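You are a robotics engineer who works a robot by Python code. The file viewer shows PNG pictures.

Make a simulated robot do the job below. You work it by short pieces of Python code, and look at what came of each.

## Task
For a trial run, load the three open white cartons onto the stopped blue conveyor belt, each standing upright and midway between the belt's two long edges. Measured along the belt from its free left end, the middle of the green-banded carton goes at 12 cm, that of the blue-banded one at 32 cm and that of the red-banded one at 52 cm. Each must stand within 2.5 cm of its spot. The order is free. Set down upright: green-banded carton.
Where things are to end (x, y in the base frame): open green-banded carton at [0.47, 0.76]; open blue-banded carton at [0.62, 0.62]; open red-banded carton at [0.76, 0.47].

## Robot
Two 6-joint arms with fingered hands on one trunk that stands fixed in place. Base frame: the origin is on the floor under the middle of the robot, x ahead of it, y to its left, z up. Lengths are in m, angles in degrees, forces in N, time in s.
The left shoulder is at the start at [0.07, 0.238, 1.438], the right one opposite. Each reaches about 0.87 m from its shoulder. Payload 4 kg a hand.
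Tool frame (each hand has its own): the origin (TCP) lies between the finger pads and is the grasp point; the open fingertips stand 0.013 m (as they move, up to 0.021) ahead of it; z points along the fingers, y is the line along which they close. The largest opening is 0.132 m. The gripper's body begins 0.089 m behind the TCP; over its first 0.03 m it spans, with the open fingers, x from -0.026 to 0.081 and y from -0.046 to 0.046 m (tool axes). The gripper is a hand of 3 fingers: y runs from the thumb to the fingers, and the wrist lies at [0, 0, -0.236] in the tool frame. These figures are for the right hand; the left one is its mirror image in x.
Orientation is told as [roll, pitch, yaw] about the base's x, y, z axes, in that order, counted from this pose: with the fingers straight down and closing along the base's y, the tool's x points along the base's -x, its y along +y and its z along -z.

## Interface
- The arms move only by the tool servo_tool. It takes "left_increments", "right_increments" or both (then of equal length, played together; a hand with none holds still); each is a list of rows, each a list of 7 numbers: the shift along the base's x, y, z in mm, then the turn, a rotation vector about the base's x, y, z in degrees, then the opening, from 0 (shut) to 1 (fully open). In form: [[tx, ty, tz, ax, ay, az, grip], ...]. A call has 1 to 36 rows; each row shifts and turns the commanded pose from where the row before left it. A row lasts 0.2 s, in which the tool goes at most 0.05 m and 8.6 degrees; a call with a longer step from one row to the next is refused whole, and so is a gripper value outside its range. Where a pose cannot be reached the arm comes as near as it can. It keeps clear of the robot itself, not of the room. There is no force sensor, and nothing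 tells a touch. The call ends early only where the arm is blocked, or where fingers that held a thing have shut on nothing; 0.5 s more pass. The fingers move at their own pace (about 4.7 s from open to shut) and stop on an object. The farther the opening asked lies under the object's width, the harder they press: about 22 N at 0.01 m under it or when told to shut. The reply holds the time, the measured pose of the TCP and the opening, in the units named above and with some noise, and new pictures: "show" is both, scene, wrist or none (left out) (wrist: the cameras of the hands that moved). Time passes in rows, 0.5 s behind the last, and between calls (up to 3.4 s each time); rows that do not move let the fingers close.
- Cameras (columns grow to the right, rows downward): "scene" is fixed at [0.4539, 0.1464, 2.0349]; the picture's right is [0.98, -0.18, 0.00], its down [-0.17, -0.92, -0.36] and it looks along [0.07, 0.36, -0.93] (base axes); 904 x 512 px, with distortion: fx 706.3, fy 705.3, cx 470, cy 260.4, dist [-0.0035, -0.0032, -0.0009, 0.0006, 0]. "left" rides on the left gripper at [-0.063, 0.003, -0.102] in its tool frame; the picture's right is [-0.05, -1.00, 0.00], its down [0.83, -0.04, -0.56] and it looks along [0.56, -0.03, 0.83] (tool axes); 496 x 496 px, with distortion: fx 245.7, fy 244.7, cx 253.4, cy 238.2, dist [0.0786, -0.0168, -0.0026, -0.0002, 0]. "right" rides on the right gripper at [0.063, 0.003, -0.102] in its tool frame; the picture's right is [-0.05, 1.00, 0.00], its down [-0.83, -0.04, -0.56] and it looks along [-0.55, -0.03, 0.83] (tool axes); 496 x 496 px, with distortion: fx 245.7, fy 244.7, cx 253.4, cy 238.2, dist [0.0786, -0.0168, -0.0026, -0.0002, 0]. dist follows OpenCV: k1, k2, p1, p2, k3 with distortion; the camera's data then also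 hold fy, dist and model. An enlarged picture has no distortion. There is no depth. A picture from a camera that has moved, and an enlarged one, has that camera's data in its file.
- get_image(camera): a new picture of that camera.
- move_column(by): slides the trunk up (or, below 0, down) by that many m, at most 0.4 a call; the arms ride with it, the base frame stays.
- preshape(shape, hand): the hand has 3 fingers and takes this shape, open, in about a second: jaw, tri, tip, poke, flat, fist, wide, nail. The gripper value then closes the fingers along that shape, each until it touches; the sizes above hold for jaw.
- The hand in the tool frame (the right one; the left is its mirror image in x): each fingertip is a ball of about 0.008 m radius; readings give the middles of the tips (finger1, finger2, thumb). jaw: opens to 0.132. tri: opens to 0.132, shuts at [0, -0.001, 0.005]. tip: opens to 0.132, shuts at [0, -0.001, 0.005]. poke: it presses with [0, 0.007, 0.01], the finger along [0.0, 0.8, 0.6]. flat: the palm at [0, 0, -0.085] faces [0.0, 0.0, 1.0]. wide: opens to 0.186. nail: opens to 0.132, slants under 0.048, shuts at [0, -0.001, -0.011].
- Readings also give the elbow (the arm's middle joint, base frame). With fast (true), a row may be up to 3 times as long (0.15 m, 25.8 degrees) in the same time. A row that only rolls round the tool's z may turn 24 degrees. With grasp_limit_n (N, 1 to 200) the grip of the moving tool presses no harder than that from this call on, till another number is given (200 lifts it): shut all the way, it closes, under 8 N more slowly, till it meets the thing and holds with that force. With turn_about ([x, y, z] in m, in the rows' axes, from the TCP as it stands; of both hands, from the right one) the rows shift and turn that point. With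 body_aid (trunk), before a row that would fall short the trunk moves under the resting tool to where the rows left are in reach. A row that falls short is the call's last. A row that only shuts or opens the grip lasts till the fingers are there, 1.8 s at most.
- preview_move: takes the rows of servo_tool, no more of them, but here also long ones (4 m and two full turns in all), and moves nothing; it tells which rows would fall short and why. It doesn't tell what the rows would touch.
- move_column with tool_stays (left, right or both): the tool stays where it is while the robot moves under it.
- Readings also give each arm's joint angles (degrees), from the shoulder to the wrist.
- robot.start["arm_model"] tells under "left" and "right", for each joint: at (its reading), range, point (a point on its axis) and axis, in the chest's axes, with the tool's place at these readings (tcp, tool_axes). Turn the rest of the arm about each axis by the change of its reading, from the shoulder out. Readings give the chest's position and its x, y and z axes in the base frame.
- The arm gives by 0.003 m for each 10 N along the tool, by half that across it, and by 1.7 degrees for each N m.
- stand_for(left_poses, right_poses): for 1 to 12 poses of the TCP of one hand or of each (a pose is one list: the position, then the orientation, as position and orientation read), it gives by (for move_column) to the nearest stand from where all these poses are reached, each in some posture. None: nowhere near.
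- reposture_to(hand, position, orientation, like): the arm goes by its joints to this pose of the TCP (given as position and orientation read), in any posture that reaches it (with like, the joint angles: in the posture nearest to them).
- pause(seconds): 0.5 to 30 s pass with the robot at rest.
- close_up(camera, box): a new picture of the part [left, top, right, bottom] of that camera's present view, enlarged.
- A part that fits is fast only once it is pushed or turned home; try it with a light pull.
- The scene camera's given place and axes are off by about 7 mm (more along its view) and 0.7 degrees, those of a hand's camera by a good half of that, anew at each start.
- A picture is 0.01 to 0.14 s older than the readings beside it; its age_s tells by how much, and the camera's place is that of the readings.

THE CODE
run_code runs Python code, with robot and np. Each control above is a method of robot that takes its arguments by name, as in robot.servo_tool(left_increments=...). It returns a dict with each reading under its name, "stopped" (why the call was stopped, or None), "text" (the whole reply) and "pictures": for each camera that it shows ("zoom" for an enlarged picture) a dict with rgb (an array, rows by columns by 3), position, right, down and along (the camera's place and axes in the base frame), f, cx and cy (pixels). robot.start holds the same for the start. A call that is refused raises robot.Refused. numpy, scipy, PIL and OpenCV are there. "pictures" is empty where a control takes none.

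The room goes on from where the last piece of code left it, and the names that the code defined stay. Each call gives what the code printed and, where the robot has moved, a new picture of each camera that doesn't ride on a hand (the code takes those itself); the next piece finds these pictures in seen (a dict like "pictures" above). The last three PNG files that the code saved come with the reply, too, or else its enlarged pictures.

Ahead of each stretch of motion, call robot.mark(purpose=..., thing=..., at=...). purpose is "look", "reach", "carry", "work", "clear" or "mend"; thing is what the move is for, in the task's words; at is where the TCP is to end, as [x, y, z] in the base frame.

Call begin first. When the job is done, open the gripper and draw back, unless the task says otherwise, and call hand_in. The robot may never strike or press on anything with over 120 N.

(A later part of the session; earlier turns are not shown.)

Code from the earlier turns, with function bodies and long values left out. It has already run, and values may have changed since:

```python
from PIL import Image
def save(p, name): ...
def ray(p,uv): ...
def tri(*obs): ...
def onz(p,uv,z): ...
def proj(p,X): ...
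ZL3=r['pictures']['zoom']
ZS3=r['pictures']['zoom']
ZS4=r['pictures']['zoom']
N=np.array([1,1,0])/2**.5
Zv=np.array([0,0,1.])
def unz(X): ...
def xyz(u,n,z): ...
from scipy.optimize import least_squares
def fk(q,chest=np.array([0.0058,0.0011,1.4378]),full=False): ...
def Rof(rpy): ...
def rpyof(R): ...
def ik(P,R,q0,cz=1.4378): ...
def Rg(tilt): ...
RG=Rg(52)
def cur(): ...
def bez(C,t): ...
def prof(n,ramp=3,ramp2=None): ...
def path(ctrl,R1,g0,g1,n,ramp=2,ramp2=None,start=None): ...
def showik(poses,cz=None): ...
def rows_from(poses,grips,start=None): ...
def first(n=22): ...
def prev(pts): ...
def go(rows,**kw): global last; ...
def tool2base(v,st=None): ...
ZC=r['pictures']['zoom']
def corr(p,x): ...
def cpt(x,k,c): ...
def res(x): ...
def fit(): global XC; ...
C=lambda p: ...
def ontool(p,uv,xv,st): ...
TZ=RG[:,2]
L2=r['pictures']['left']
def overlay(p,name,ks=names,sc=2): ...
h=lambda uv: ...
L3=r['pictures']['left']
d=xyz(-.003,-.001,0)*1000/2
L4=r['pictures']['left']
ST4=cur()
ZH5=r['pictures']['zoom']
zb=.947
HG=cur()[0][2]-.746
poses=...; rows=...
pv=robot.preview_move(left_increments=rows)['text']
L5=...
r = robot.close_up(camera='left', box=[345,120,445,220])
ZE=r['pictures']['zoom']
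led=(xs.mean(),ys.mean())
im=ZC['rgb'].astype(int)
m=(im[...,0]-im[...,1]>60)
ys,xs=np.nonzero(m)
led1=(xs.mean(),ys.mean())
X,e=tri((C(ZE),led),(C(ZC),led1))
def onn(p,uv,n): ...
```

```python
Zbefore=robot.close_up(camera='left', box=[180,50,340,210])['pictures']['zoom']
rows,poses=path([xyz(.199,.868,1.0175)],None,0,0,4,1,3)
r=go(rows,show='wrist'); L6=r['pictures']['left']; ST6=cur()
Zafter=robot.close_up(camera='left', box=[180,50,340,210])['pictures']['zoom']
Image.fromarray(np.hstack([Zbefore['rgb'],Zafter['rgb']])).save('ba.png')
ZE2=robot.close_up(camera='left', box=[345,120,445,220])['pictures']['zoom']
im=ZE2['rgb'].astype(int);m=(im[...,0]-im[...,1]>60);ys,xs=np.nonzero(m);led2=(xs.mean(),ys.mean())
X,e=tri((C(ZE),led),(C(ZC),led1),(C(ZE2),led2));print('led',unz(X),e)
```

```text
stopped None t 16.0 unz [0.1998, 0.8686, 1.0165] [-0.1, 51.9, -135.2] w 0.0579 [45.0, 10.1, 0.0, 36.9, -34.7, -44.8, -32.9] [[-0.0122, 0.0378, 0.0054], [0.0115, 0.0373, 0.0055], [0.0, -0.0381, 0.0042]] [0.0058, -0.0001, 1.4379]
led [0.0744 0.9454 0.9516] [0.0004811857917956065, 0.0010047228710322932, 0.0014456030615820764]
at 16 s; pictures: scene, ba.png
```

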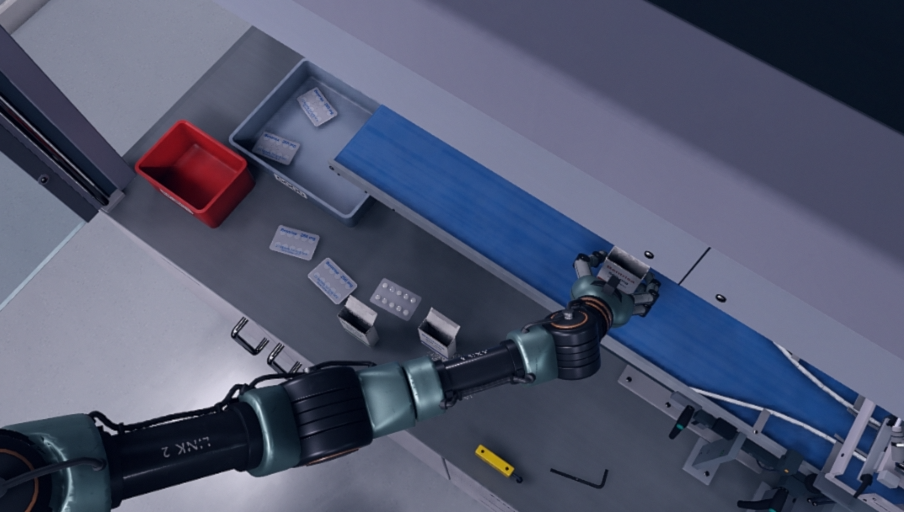

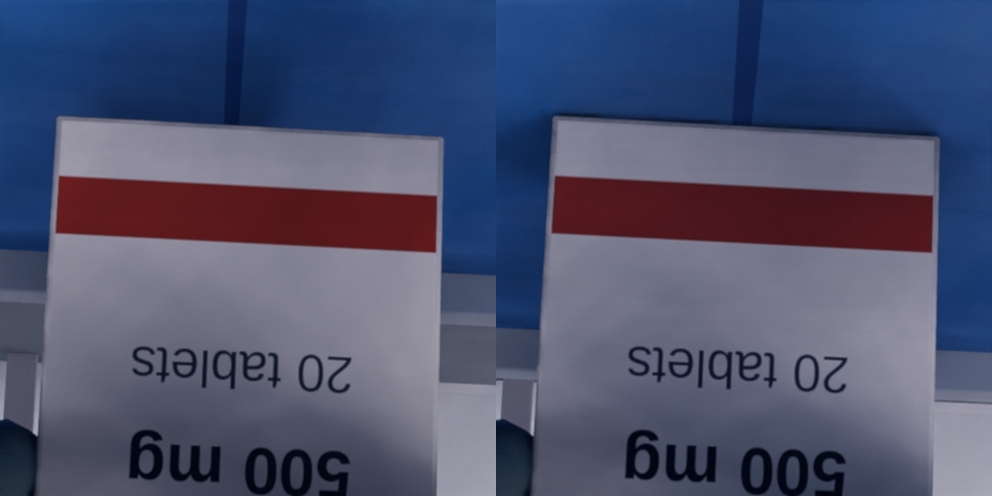

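```python
def edge_rows(p,c0,c1,r0,r1,ch=1):
    col=p['rgb'][r0:r1,c0:c1,ch].astype(float).mean(1);g=np.abs(np.diff(col));g=np.where(g>0.25*g.max(),g,0)
    return r0+.5+(g*np.arange(len(g))).sum()/g.sum()
for p in (Zbefore,Zafter): print([round(edge_rows(p,*a),2) for a in [(90,110,165,195),(390,410,180,210),(90,110,222,250),(390,410,238,265)]])
def seamw(p,r0,r1):
    ws=[]
    for r_ in range(r0,r1):
        row=p['rgb'][r_,205:285,1].astype(float);bg=np.linspace(row[:8].mean(),row[-8:].mean(),len(row));d=1-row/bg;lo=np.sort(d)[-9:].mean()
        i=np.nonzero(d>lo/2)[0];a,b=i.min(),i.max()
        ws.append(b+(d[b]-lo/2)/(d[b]-d[b+1])-(a-(d[a]-lo/2)/(d[a]-d[a-1])))
    return np.mean(ws)
w0,w1=seamw(Zbefore,5,90),seamw(Zafter,5,90);dz=Zbefore['position'][2]-Zafter['position'][2];print(w0,w1,dz,'belt z',C(Zafter)['position'][2]-dz*w0/(w1-w0))
A=[];bb=[]
for p,l in ((ZE,led),(ZC,led1),(ZE2,led2)):
    c=int(l[0])-40;col=p['rgb'][:,c-3:c+4].astype(float).mean(1);b=(col[:,2]-col[:,0])
    rr=np.nonzero(b[:int(l[1])+5]>0.5*(b[int(l[1])-40:int(l[1])].max()+b[int(l[1])+5]))[0]
    print([unz(onn(C(p),(c,rr.max()+.5),n))[2].round(4) for n in (.945,.95,.955)])
print('carton bottom',unz(onn(C(Zafter),(250,125),ST6[0]@N+.002-.0118)))
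Zs=robot.close_up(camera='left', box=[280,55,360,135])['pictures']['zoom'];Zs2=robot.close_up(camera='left', box=[165,50,245,130])['pictures']['zoom']
Image.fromarray(np.clip(np.hstack([Zs2['rgb'],Zs['rgb']])*1.6,0,255).astype(np.uint8)).save('ba.png')
```

```text
[np.float64(177.56), np.float64(193.51), np.float64(234.98), np.float64(250.42)]
[np.float64(177.55), np.float64(193.47), np.float64(234.99), np.float64(250.43)]
17.3219095648602 22.49779805149464 0.024499999999999966 belt z 0.9460294075458336
[np.float64(0.9474), np.float64(0.9448), np.float64(0.9423)]
[np.float64(0.9481), np.float64(0.9476), np.float64(0.9471)]
[np.float64(0.9459), np.float64(0.9439), np.float64(0.9419)]
carton bottom [0.2015 0.8588 0.9445]
at 16 s; pictures: ba.png
```

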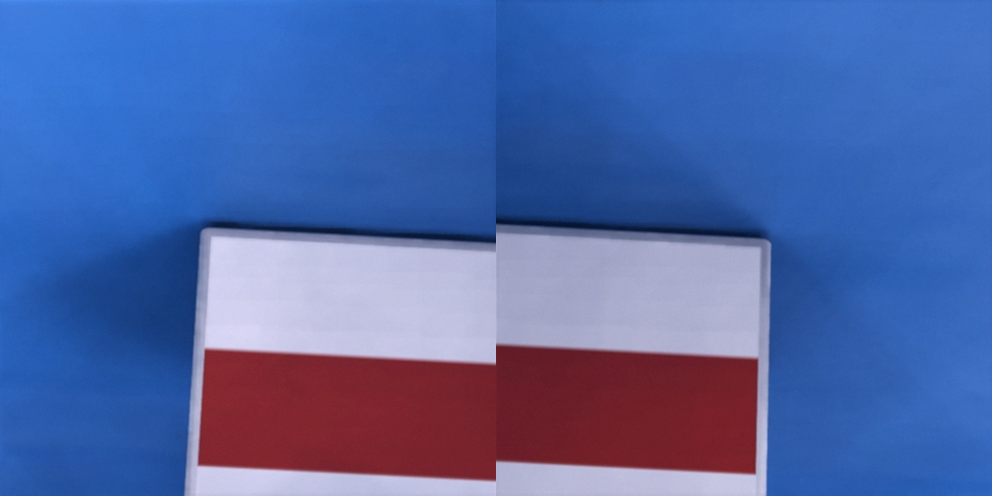

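```python
r=go([[0,0,-1.3,0,0,0,0]])
Za=robot.close_up(camera='left', box=[180,50,340,210])['pictures']['zoom']
print([round(edge_rows(Za,*a),2) for a in [(90,110,165,195),(390,410,180,210),(90,110,222,250),(390,410,238,265)]])
ZPLACE=cur()[0][2]
robot.mark(purpose='clear',thing='red-banded carton',at=list(map(float,cur()[0]-0.06*TZ)))
r=go([[0,0,0,0,0,0,.62]],show='wrist'); overlay(r['pictures']['left'],'l7.png',[])
Zb=robot.close_up(camera='left', box=[180,50,340,210])['pictures']['zoom']
Image.fromarray(np.hstack([Za['rgb'],Zb['rgb']])).save('ba.png')
```

```text
stopped None t 16.4 unz [0.2001, 0.8685, 1.0163] [-0.1, 51.9, -135.2] w 0.0579 [45.1, 10.0, 0.0, 36.5, -34.9, -44.5, -32.6] [[-0.0122, 0.0378, 0.0054], [0.0115, 0.0373, 0.0055], [0.0, -0.0381, 0.0042]] [0.0053, -0.0004, 1.4379]
[np.float64(178.47), np.float64(194.17), np.float64(235.92), np.float64(251.39)]
stopped None t 17.6 unz [0.2015, 0.868, 1.015] [-0.1, 51.9, -135.2] w 0.0807 [45.1, 10.0, 0.0, 36.4, -35.0, -44.5, -32.5] [[-0.0118, 0.0475, 0.006], [0.0122, 0.0495, 0.0058], [-0.0003, -0.0497, 0.0038]] [0.0057, -0.0003, 1.4379]
at 18 s; pictures: scene, l7.png, ba.png
```

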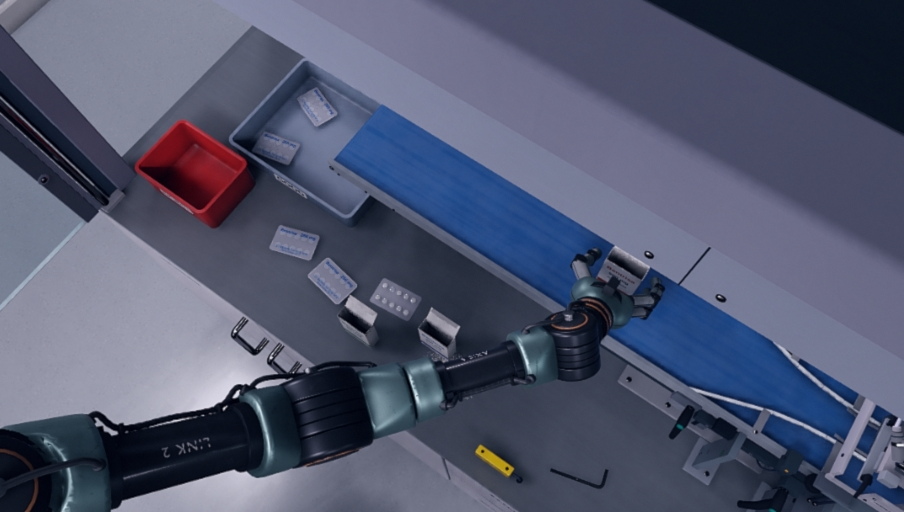

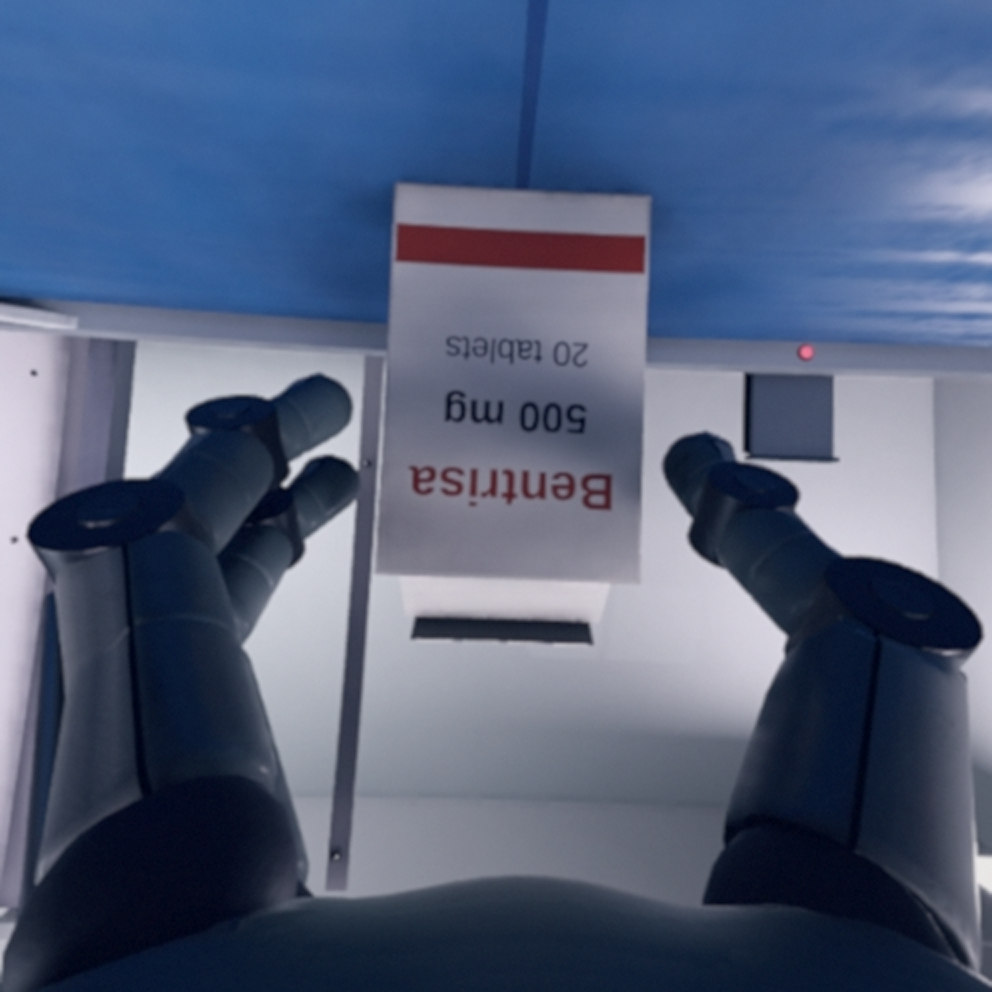

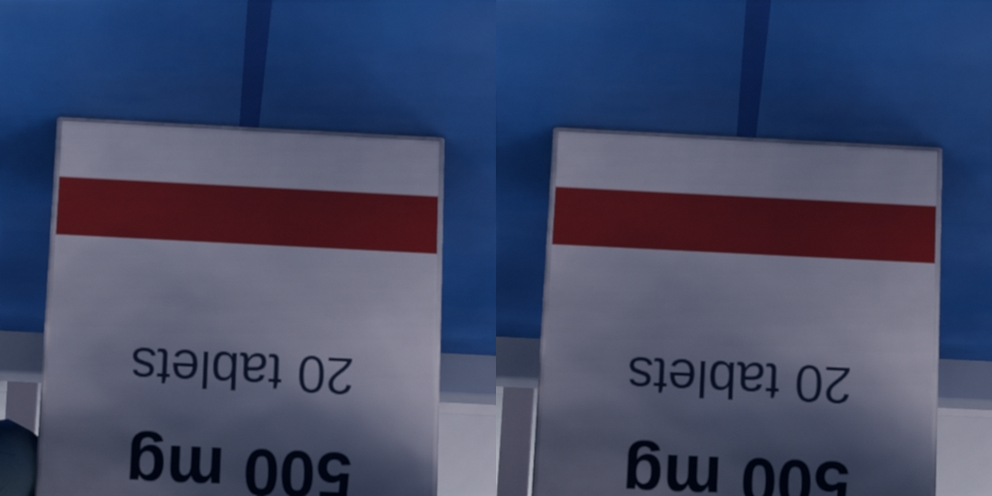

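```python
def ok(rows):
    pv=robot.preview_move(left_increments=rows)['text']
    if 'every row is in reach' not in pv: print(pv); return False
    return True
Pb=xyz(-.012,.659,.819)
P1=cur()[0]-0.06*TZ
ra,pa=path([P1],None,.62,.62,3,2,.01)
rb,pb=path([P1-0.06*TZ+xyz(-.02,-.03,-.02),xyz(-.012,.56,.97),Pb-0.052*TZ],RG,.62,.62,12,1,3,start=pa[-1])
for p,_ in pa+pb: print(unz(p))
if ok(ra+rb):
    go(ra)
    robot.mark(purpose='reach',thing='blue-banded carton',at=list(map(float,Pb)))
    r=go(rb,show='wrist'); L8=r['pictures']['left']; overlay(L8,'l8.png',['blue'])
```

```text
[0.2015 0.8601 1.0212]
[0.2015 0.8442 1.0336]
[0.2015 0.8207 1.0519]
[0.1943 0.8019 1.0538]
[0.1736 0.7673 1.0497]
[0.1499 0.7359 1.0401]
[0.1247 0.7069 1.027 ]
[0.099  0.68   1.0108]
[0.0731 0.6556 0.9915]
[0.0474 0.6341 0.9686]
[0.0231 0.617  0.9411]
[0.0022 0.6075 0.9079]
[-0.0084  0.6085  0.8795]
[-0.0116  0.614   0.8603]
[-0.012  0.618  0.851]
stopped None t 18.8 unz [0.1998, 0.82, 1.054] [0.0, 51.8, -135.4] w 0.0809 [33.4, 8.2, 0.0, 64.2, -30.0, -59.6, -40.9] [[-0.0118, 0.0475, 0.006], [0.0122, 0.0495, 0.0058], [-0.0003, -0.0497, 0.0038]] [0.0058, -0.0003, 1.4379]
stopped None t 22.3 unz [-0.0122, 0.6186, 0.8528] [0.1, 51.9, -134.7] w 0.0809 [-17.2, 12.3, 0.0, 88.0, -42.0, -43.0, -12.9] [[-0.0118, 0.0475, 0.006], [0.0122, 0.0495, 0.0058], [-0.0003, -0.0497, 0.0038]] [0.004, 0.0011, 1.4367]
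blue tFL [594. 445.]
blue tFR [402. 436.]
blue tBR [413. 446.]
blue tBL [581. 454.]
blue bFL [605. 159.]
blue bFR [416. 145.]
at 22 s; pictures: scene, l8.png
```

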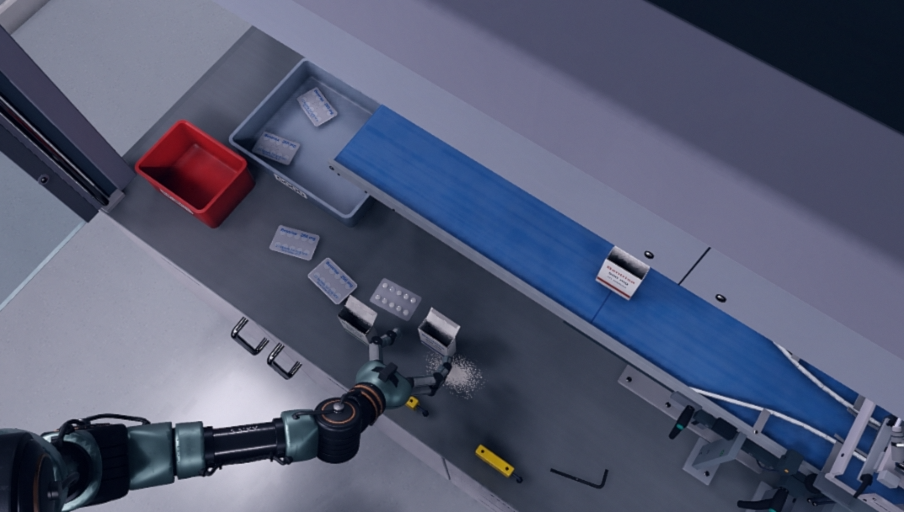

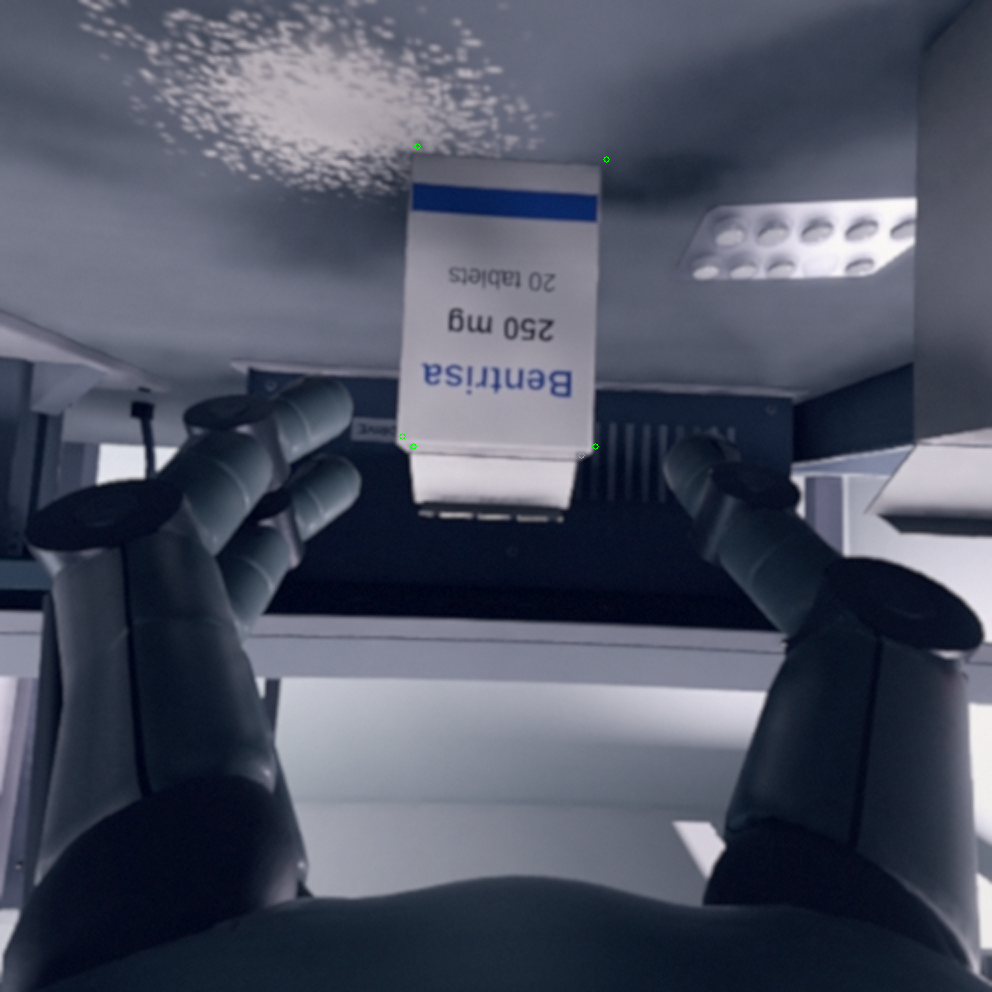

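```python
def locate(p,uvs):
    Lc,W,H=XC[12:15]
    off=[xyz(Lc/2,-W/2,0),xyz(-Lc/2,-W/2,0),xyz(Lc/2,-W/2,H),xyz(-Lc/2,-W/2,H)]
    s=least_squares(lambda X:np.concatenate([proj(C(p),X+o_)[0]-h(uv) for o_,uv in zip(off,uvs)]),p['position']+xyz(0,.15,-.1))
    print('carton base',unz(s.x),s.fun.round(1));return s.x
ref=ST4[0]-locate(L4,[(394,175),(648,189),(374,570),(640,579)]);print('ref',unz(ref))
locate(L2,[(433,155),(615,166),(417,436),(607,445)]);locate(L3,[(411,177),(665,191),(386,572),(655,583)])
Xb=locate(L8,[(414,153),(601,165),(397,440),(593,449)])
print(unz(Xb+ref))
```

```text
carton base [0.082  0.6575 0.7477] [ 0.6 -0.4  1.   0.5 -0.6 -0.5 -0.9  0.4]
ref [-0.0013 -0.0006  0.0705]
carton base [0.0803 0.6586 0.746 ] [-0.5 -0.3  0.6  0.1  0.6  0.1 -0.8  0.1]
carton base [0.0797 0.6573 0.7479] [-0.6 -0.5  0.2  0.3  0.9  0.1 -0.5  0.1]
carton base [-0.0102  0.6628  0.7471] [-0.2 -0.6  0.4  0.1  1.   0.2 -1.2  0.4]
[-0.0115  0.6623  0.8176]
at 22 s; pictures: none, as the robot has not moved
```

```python
rows,poses=path([xyz(-.0115,.6603,.819)],RG,.62,.58,4)
r=go(rows+[[0,0,0,0,0,0,.54],[0,0,0,0,0,0,0]],show='wrist',grasp_limit_n=4); L9=r['pictures']['left']; ST9=cur()
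overlay(L9,'l9.png',[])
r = robot.close_up(camera='scene', box=[370,295,490,375]); save(r['pictures']['zoom'],'zh.png')
```

```text
stopped None t 25.3 unz [-0.0117, 0.6616, 0.8189] [-0.1, 52.0, -135.3] w 0.0589 [-8.7, 13.9, 0.0, 72.8, -44.6, -36.1, -8.2] [[-0.012, 0.0371, 0.0046], [0.012, 0.0375, 0.0048], [0.0001, -0.0379, 0.0027]] [0.0043, 0.0012, 1.4367]
at 25 s; pictures: scene, l9.png, zh.png
```

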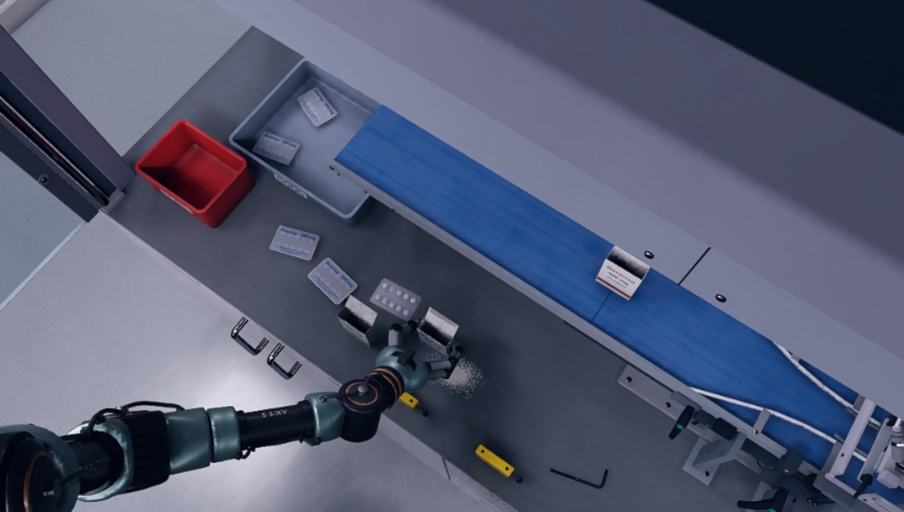

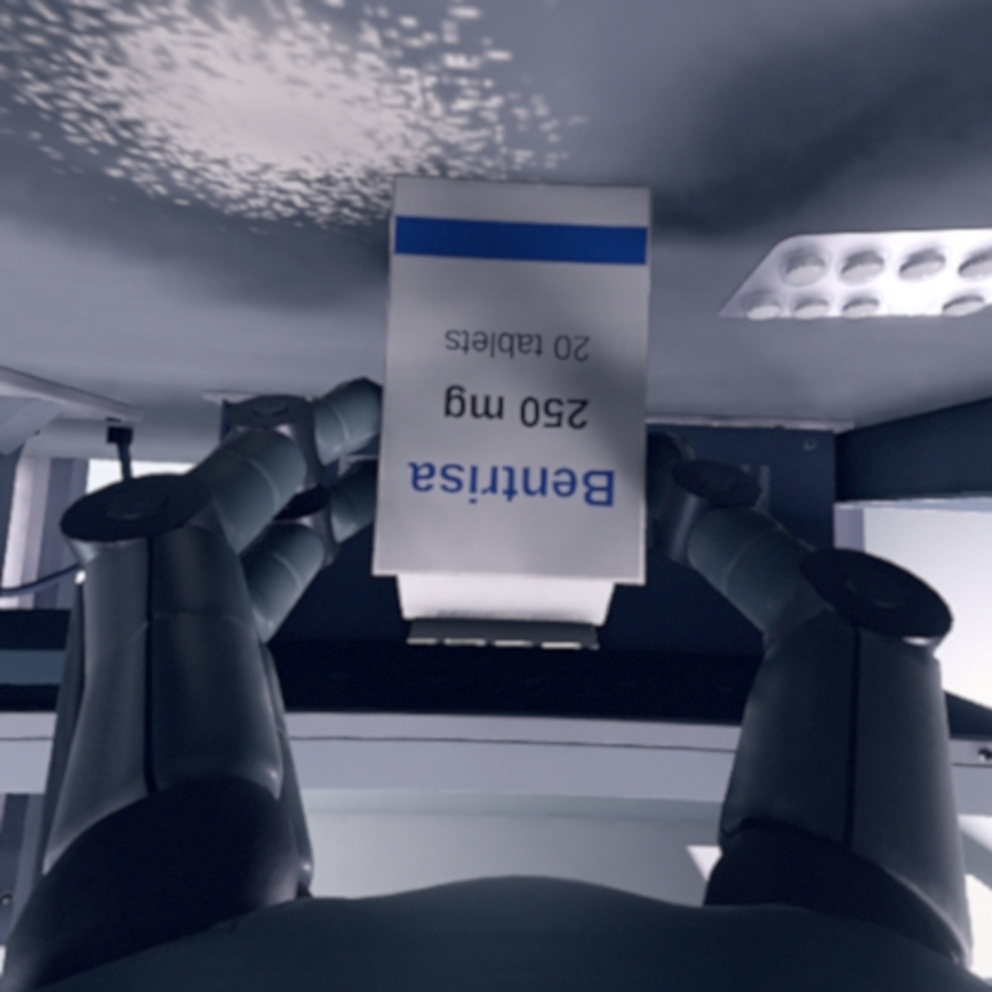

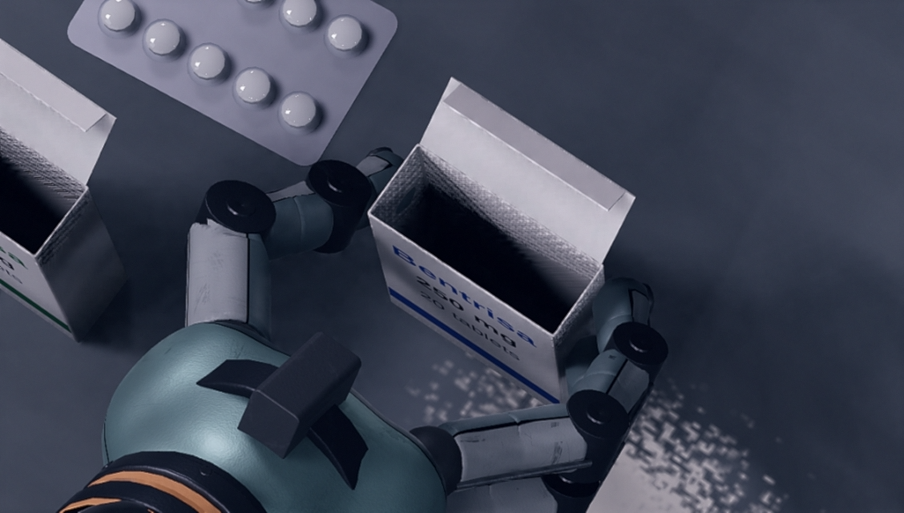

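```python
Pt=xyz(-.001,.869,1.0165)
ra,pa=path([xyz(-.012,.661,.97),xyz(-.012,.65,1.085),xyz(-.005,.76,1.065),xyz(-.001,.869,1.065),xyz(-.001,.869,1.03)],None,0,0,16,3,2)
rb,pb=path([Pt],None,0,0,3,.01,3,start=pa[-1])
Zbefore=robot.close_up(camera='left', box=[180,50,340,210])['pictures']['zoom']
if ok(ra+rb):
    robot.mark(purpose='carry',thing='blue-banded carton',at=list(map(float,Pt)))
    r=go(ra+rb,show='wrist'); overlay(r['pictures']['left'],'l10.png',[])
    Zafter=robot.close_up(camera='left', box=[180,50,340,210])['pictures']['zoom']
    Image.fromarray(np.clip(np.hstack([Zbefore['rgb'],Zafter['rgb']])*1.5,0,255).astype(np.uint8)).save('ba.png')
    for p in (Zbefore,Zafter): print([round(edge_rows(p,*a),2) for a in [(90,110,165,195),(390,410,180,210),(90,110,222,250),(390,410,238,265)]])
```

```text
stopped None t 29.5 unz [-0.0021, 0.8684, 1.0142] [0.1, 52.5, -135.1] w 0.0582 [15.2, 33.3, 0.0, 71.8, -4.9, -49.2, -40.8] [[-0.012, 0.0371, 0.0046], [0.012, 0.0375, 0.0048], [0.0001, -0.0379, 0.0027]] [0.0041, 0.0004, 1.4371]
[np.float64(176.57), np.float64(190.58), np.float64(234.75), np.float64(248.54)]
[np.float64(176.62), np.float64(191.15), np.float64(235.43), np.float64(249.57)]
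at 30 s; pictures: scene, l10.png, ba.png
```

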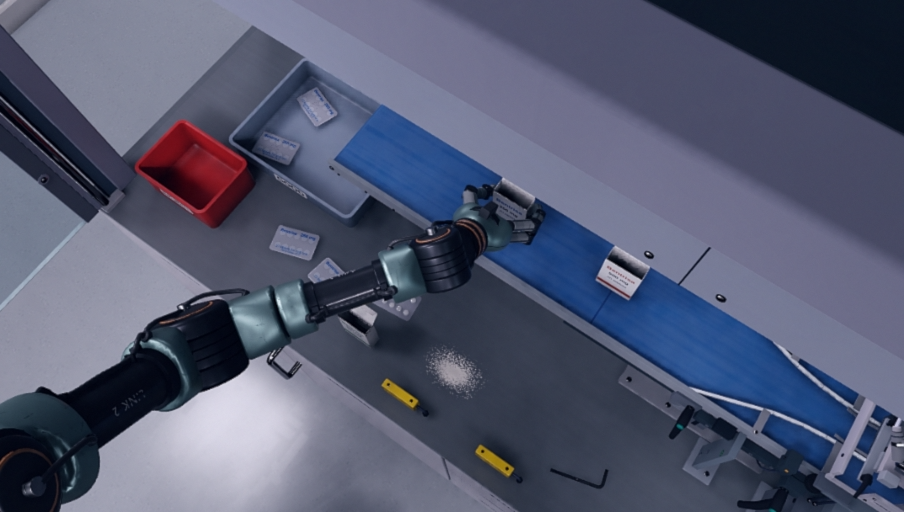

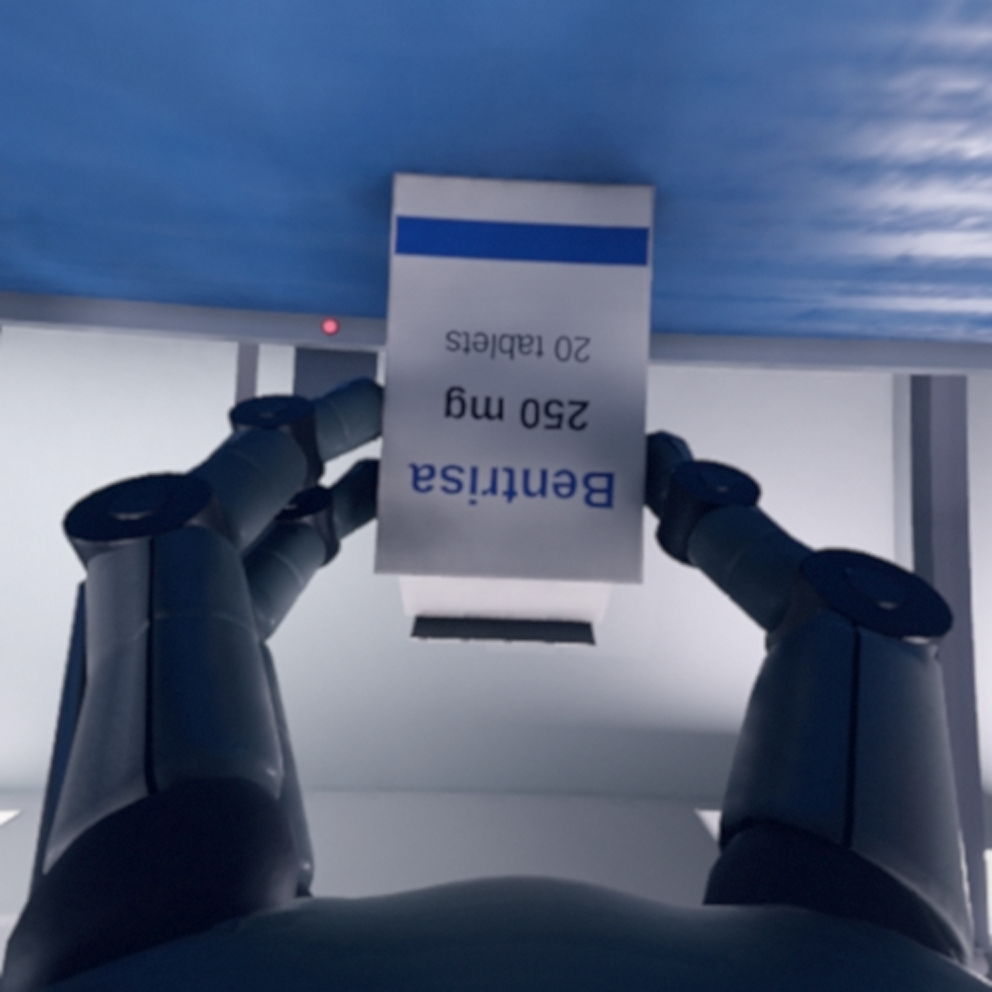

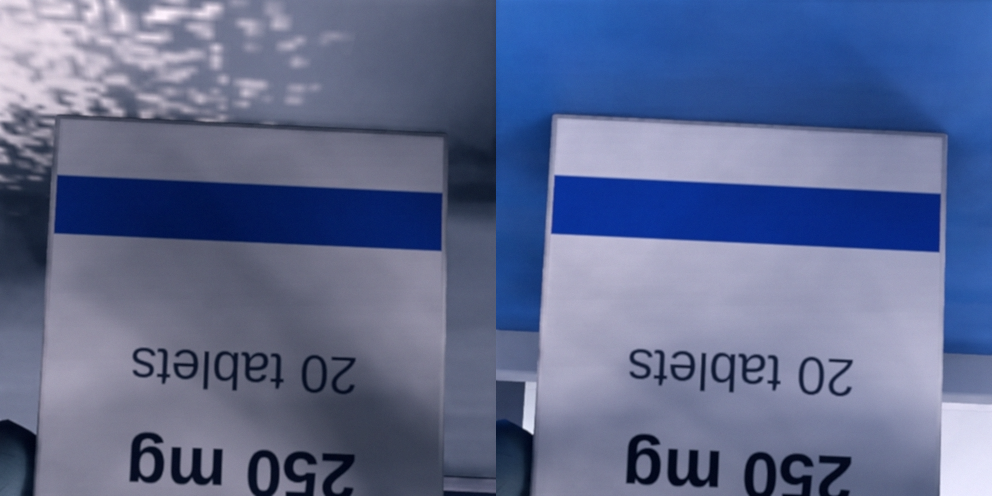

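```python
Pgr=xyz(-.1425,.5965,.819)
P1=cur()[0]-0.06*TZ
ra,pa=path([P1],None,.62,.62,3,2,.01)
rb,pb=path([P1-0.06*TZ+xyz(-.01,-.03,-.02),xyz(-.10,.54,.97),Pgr-0.10*TZ+xyz(0,.015,0),Pgr-0.052*TZ],RG,.62,.62,13,1,3,start=pa[-1])
showik(pa+pb)
if ok(ra+rb):
    robot.mark(purpose='clear',thing='blue-banded carton',at=list(map(float,P1)))
    go([[0,0,0,0,0,0,.62]]+ra)
    robot.mark(purpose='reach',thing='green-banded carton',at=list(map(float,Pgr)))
    r=go(rb,show='wrist'); L11=r['pictures']['left']; overlay(L11,'l11.png',['green'])
```

```text
[-0.0021  0.8605  1.0204] [ 14.  33.   0.  74.  -5. -51. -40.] 0.0
[-0.0021  0.8446  1.0328] [ 11.  35.   0.  81.  -4. -55. -39.] 0.0
[-0.0021  0.8211  1.0511] [  6.  37.   0.  89.  -3. -60. -37.] 0.0
[-0.0053  0.8033  1.0529] [  3.  38.   0.  94.  -3. -62. -34.] 0.0
[-0.0149  0.7683  1.0489] [ -4.  39.   0. 101.  -4. -64. -29.] 0.0
[-0.0263  0.7349  1.0398] [-11.  41.   0. 107.  -6. -65. -24.] 0.0
[-0.0388  0.7029  1.0275] [-18.  42.   0. 112.  -9. -65. -19.] 0.0
[-0.0521  0.6723  1.0127] [-24.  41.   0. 115. -13. -65. -15.] 0.0
[-0.066   0.6431  0.9957] [-30.  40.   0. 117. -17. -63. -12.] 0.0
[-0.0805  0.6158  0.9764] [-35.  37.   0. 117. -22. -60.  -9.] 0.0
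[-0.0955  0.5907  0.9545] [-39.  33.   0. 116. -28. -57.  -6.] 0.0
[-0.1109  0.569   0.9295] [-42.  30.   0. 114. -34. -52.  -3.] 0.0
[-0.1263  0.5529  0.9007] [-43.  26.   0. 109. -39. -47.   1.] 0.0
[-0.1368  0.5479  0.876 ] [-42.  24.   0. 104. -44. -43.   4.] 0.0
[-0.1417  0.551   0.8589] [-40.  23.   0.  99. -46. -40.   6.] 0.0
[-0.1425  0.5555  0.851 ] [-39.  23.   0.  97. -47. -39.   7.] 0.0
stopped None t 31.7 unz [-0.0014, 0.8174, 1.05] [0.1, 52.4, -135.0] w 0.0811 [5.7, 37.1, 0.0, 90.6, -3.0, -60.7, -35.9] [[-0.0121, 0.0499, 0.0048], [0.0119, 0.0498, 0.0055], [-0.0005, -0.05, 0.0036]] [0.0041, 0.0007, 1.437]
stopped None t 34.8 unz [-0.1409, 0.5544, 0.8524] [-0.1, 51.7, -135.1] w 0.0811 [-39.4, 23.6, 0.0, 97.7, -45.9, -39.6, 6.6] [[-0.0121, 0.0499, 0.0048], [0.0119, 0.0498, 0.0055], [-0.0005, -0.05, 0.0036]] [0.0038, 0.001, 1.4373]
green tFL [603. 451.]
green tFR [411. 442.]
green tBR [422. 452.]
green tBL [588. 459.]
green bFL [613. 167.]
green bFR [425. 156.]
at 35 s; pictures: scene, l11.png
```

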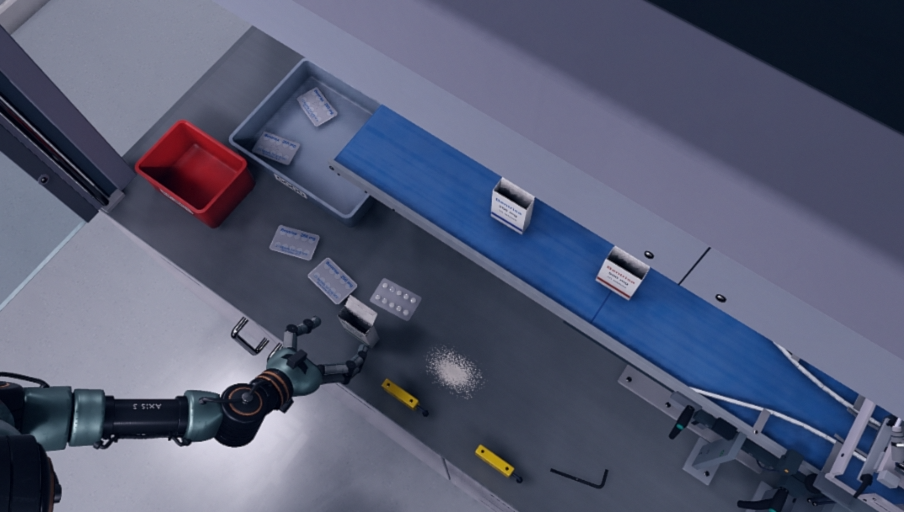

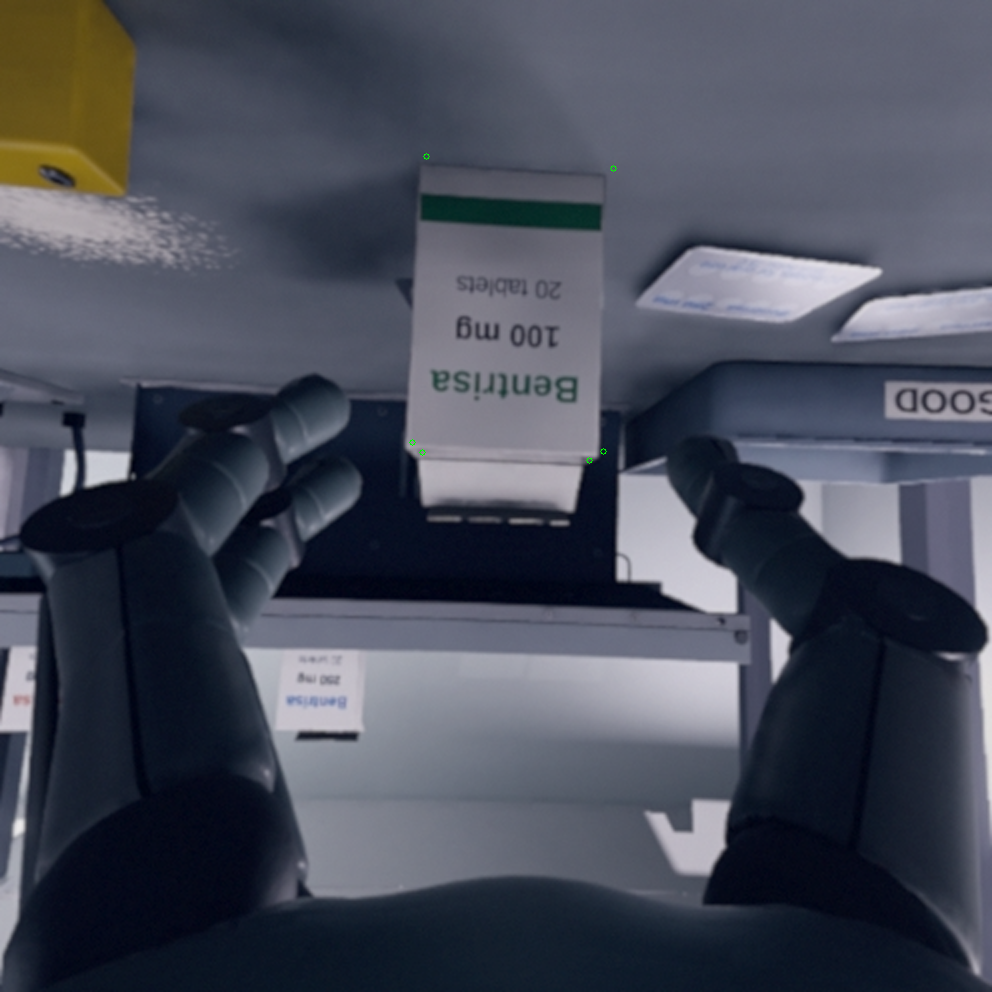

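```python
Xg=locate(L11,[(421,165),(607,175),(405,445),(598,454)])
g=unz(Xg); Pgr=xyz(g[0]-.0013,g[1]-.003,.819)
assert np.linalg.norm(Pgr-xyz(-.1425,.5965,.819))<.006
rows,poses=path([Pgr],RG,.62,.58,4)
r=go(rows+[[0,0,0,0,0,0,.54],[0,0,0,0,0,0,0]],show='wrist',grasp_limit_n=4); L12=r['pictures']['left']; ST12=cur()
overlay(L12,'l12.png',[])
r = robot.close_up(camera='scene', box=[295,285,415,365]); save(r['pictures']['zoom'],'zh.png')
Pt=xyz(-.201,.869,cur()[0][2]+.198)
ra,pa=path([xyz(-.142,.605,.93),xyz(-.08,.67,1.075),xyz(-.13,.78,1.06),xyz(-.201,.869,1.06),xyz(-.201,.869,1.03)],None,0,0,18,3,2)
rb,pb=path([Pt],None,0,0,3,.01,3,start=pa[-1])
showik(pa+pb);print(ok(ra+rb))
```

```text
carton base [-0.1407  0.6004  0.7468] [ 0.2 -1.  -0.4  0.1  1.1  0.5 -0.9  0.4]
stopped None t 37.7 unz [-0.1432, 0.5963, 0.8192] [0.2, 52.3, -135.0] w 0.058 [-30.7, 23.9, 0.0, 84.7, -48.3, -33.7, 9.7] [[-0.0117, 0.0374, 0.0053], [0.0121, 0.0372, 0.0051], [-0.0001, -0.038, 0.0043]] [0.0037, 0.001, 1.4373]
[-0.143   0.5969  0.8262] [-31.  24.   0.  86. -47. -34.   8.] 0.0
[-0.1422  0.5987  0.8401] [-33.  26.   0.  90. -44. -36.   6.] 0.0
[-0.1401  0.6024  0.8608] [-35.  28.   0.  94. -39. -39.   4.] 0.0
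[-0.1364  0.6094  0.8878] [-36.  32.   0. 100. -34. -43.   2.] 0.0
[-0.1322  0.6187  0.9141] [-38.  37.   0. 105. -29. -47.   1.] 0.0
[-0.1281  0.6304  0.9393] [-38.  42.   0. 109. -25. -51.   2.] 0.0
[-0.1248  0.6447  0.9633] [-39.  48.   0. 111. -20. -54.   3.] 0.0
[-0.1227  0.6618  0.9856] [-39.  55.   0. 113. -15. -57.   6.] 0.0
[-0.1225  0.6816  1.0055] [-40.  63.   0. 113. -10. -58.  10.] 0.0
[-0.1247  0.704   1.0223] [-41.  71.   0. 112.  -6. -57.  15.] 0.0
[-0.1298  0.7284  1.0355] [-42.  80.   0. 110.  -2. -54.  21.] 0.0
[-0.1375  0.7537  1.0448] [-47.  90.   0. 107.   1. -50.  31.] 0.002
[-0.1477  0.7793  1.0504] [-45.  90.   0. 102.   3. -46.  28.] 0.003
[-0.1599  0.8046  1.0526] [-51.  97.   0.  97.   3. -41.  37.] 0.0
[-0.1738  0.829   1.0515] [-57. 104.   0.  90.   1. -35.  47.] 0.0
[-0.1888  0.8522  1.0464] [-64. 109.   0.  83.  -4. -30.  60.] 0.0
[-0.1985  0.8658  1.0382] [-66. 110.   0.  79.  -7. -27.  64.] 0.037
[-0.201  0.869  1.03 ] [-66. 110.   0.  79.  -7. -25.  64.] 0.074
[-0.201   0.869   1.0236] [-66. 109.   0.  79.  -8. -25.  64.] 0.099
[-0.201   0.869   1.0193] [-66. 109.   0.  79.  -8. -25.  64.] 0.116
[-0.201   0.869   1.0172] [-66. 109.   0.  79.  -8. -25.  64.] 0.124
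left hand would fall short: row 13 (row 13: the arm can't take that pose from this posture; short by 0.03 m and 0.0 degrees; another posture of the arm reaches the last pose; with body_aid the robot looks for a place from which the rows are in reach)
left fingertips at the last pose, as now bent (base frame): [[0.497, 0.729, 1.004], [0.507, 0.739, 1.023], [0.449, 0.787, 1.015]]
False
at 38 s; pictures: scene, l12.png, zh.png
```

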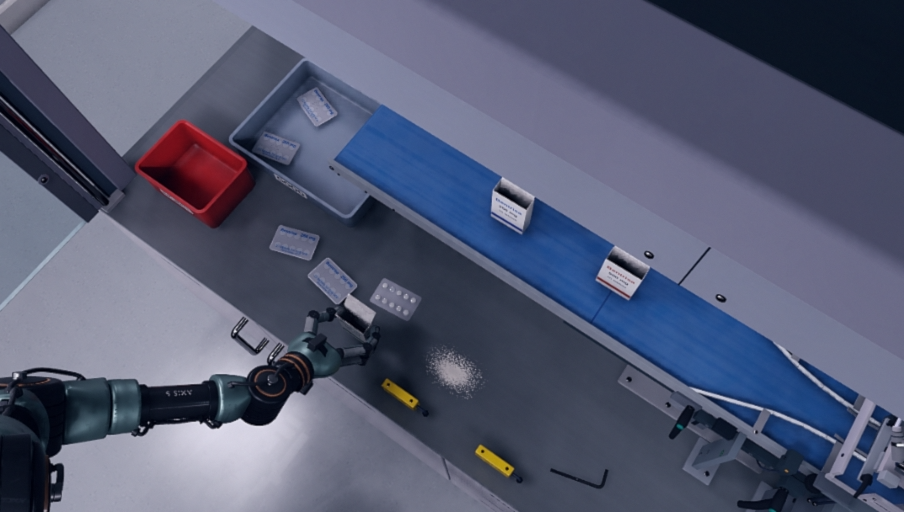

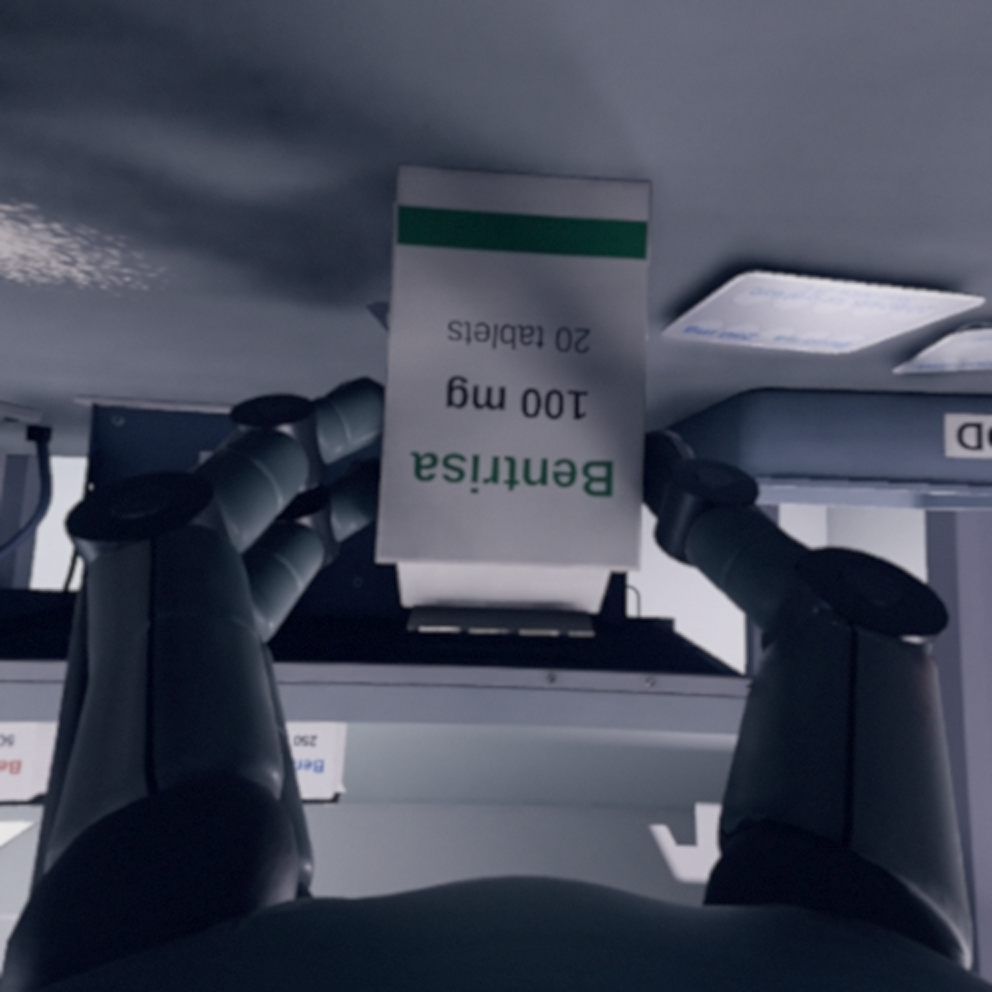

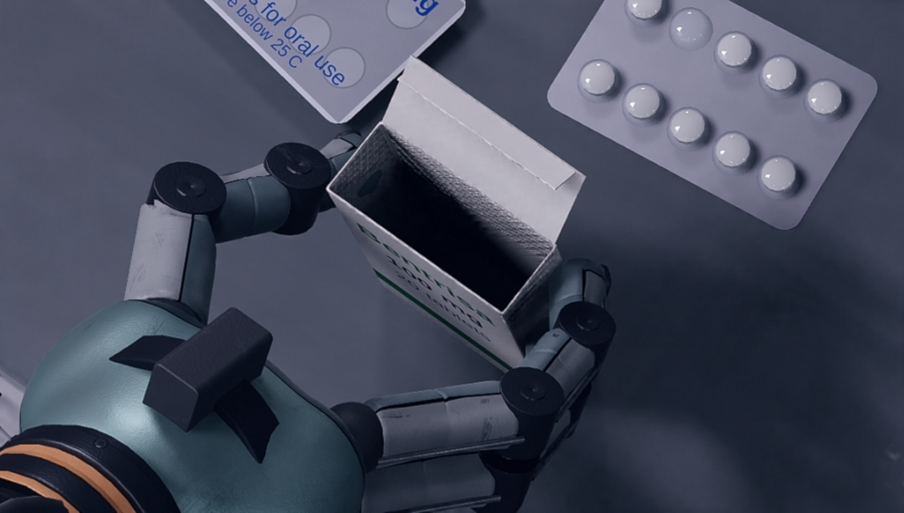

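```python
P0,R0_=cur()
st=(P0+0.05*Zv,R0_)
ra,pa=path([xyz(-.142,.605,.97),xyz(-.09,.68,1.075),xyz(-.135,.79,1.06),xyz(-.201,.869,1.06),xyz(-.201,.869,1.03)],None,0,0,17,2,2,start=st)
rb,pb=path([Pt],None,0,0,3,.01,3,start=pa[-1])
rc,pc=path([Pt-0.045*TZ,xyz(-.19,.80,1.05),xyz(-.15,.74,1.04)],None,.62,.62,6,2,start=pb[-1])
showik(pa+pb+pc,1.487)
```

```text
[-0.1429  0.5973  0.878 ] [-32.  25.   0.  87. -46. -35.   8.] 0.0
[-0.1417  0.6003  0.8954] [-33.  27.   0.  91. -42. -37.   6.] 0.0
[-0.1386  0.6076  0.9207] [-35.  30.   0.  96. -37. -41.   3.] 0.0
[-0.1349  0.6179  0.9449] [-36.  34.   0. 101. -32. -44.   1.] 0.0
[-0.1312  0.6313  0.9675] [-36.  38.   0. 104. -27. -48.   1.] 0.0
[-0.1282  0.6476  0.9882] [-36.  43.   0. 106. -23. -50.   1.] 0.0
[-0.1267  0.6667  1.0066] [-35.  48.   0. 107. -18. -52.   1.] 0.0
[-0.127   0.6881  1.0221] [-34.  53.   0. 107. -14. -52.   2.] 0.0
[-0.1297  0.7114  1.0346] [-33.  57.   0. 105. -10. -51.   2.] 0.0
[-0.1347  0.7358  1.0438] [-31.  60.   0. 102.  -6. -49.   2.] 0.0
[-0.1421  0.7605  1.05  ] [-29.  62.   0.  98.  -2. -46.  -0.] 0.0
[-0.1516  0.7851  1.0533] [-26.  62.   0.  94.   1. -43.  -4.] 0.0
[-0.1629  0.8091  1.054 ] [-22.  62.   0.  88.   4. -39.  -9.] 0.0
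[-0.1757  0.8322  1.052 ] [-18.  60.   0.  82.   8. -36. -16.] 0.0
[-0.1898  0.854   1.0464] [-13.  58.   0.  75.  11. -32. -24.] 0.0
[-0.1989  0.8663  1.0379] [ -9.  56.   0.  69.  14. -29. -30.] 0.0
[-0.201  0.869  1.03 ] [ -7.  54.   0.  66.  14. -27. -32.] 0.0
[-0.201   0.869   1.0236] [ -7.  53.   0.  65.  14. -26. -33.] 0.0
[-0.201   0.869   1.0193] [ -6.  53.   0.  64.  13. -26. -34.] 0.0
[-0.201   0.869   1.0172] [ -6.  52.   0.  63.  13. -26. -34.] 0.0
[-0.2007  0.8591  1.0244] [-10.  54.   0.  68.  11. -27. -29.] 0.0
[-0.1977  0.8376  1.0359] [-18.  59.   0.  77.   8. -31. -17.] 0.0
[-0.1864  0.8037  1.0441] [-27.  64.   0.  87.   2. -36.  -3.] 0.0
[-0.1695  0.771   1.044 ] [-32.  65.   0.  95.  -3. -42.   4.] 0.0
[-0.1567  0.7502  1.0416] [-33.  64.   0.  99.  -5. -45.   6.] 0.0
[-0.15  0.74  1.04] [-34.  62.   0. 101.  -6. -47.   5.] 0.0
at 38 s; pictures: none, as the robot has not moved
```

```python
Zbefore=robot.close_up(camera='left', box=[180,50,340,210])['pictures']['zoom']
Pt=xyz(-.201,.868,1.0178)
robot.mark(purpose='carry',thing='green-banded carton',at=list(map(float,Pt)))
last=robot.move_column(by=0.05); print(last['stopped'],unz(last['left_position']),last['left_orientation'],last['left_width'],last['chest position'])
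ra,pa=path([xyz(-.142,.605,.97),xyz(-.09,.68,1.08),xyz(-.135,.79,1.063),xyz(-.201,.868,1.06),xyz(-.201,.868,1.031)],None,0,0,15,2,2)
rb,pb=path([Pt],None,0,0,3,.01,3,start=pa[-1])
if last['left_width']>.05 and ok(ra+rb):
    r=go(ra+rb,show='wrist'); overlay(r['pictures']['left'],'l13.png',[])
    Zafter=robot.close_up(camera='left', box=[180,50,340,210])['pictures']['zoom']
    Image.fromarray(np.clip(np.hstack([Zbefore['rgb'],Zafter['rgb']])*1.5,0,255).astype(np.uint8)).save('ba.png')
    for p in (Zbefore,Zafter): print([round(edge_rows(p,*a,0),2) for a in [(90,110,150,180),(390,410,165,200),(90,110,205,235),(390,410,223,255)]])
```

```text
None [-0.1435  0.5979  0.8686] [0.2, 52.2, -135.0] 0.0582 [0.0031, 0.0011, 1.4864]
stopped None t 43.6 unz [-0.2015, 0.8685, 1.0198] [0.2, 52.3, -135.0] w 0.0582 [-7.3, 53.6, 0.0, 65.3, 12.7, -26.2, -31.9] [[-0.0117, 0.0374, 0.0053], [0.0121, 0.0372, 0.0051], [-0.0001, -0.038, 0.0043]] [0.0035, 0.0018, 1.487]
[np.float64(161.94), np.float64(181.51), np.float64(220.47), np.float64(238.98)]
[np.float64(158.93), np.float64(178.05), np.float64(218.79), np.float64(237.07)]
at 44 s; pictures: scene, l13.png, ba.png
```

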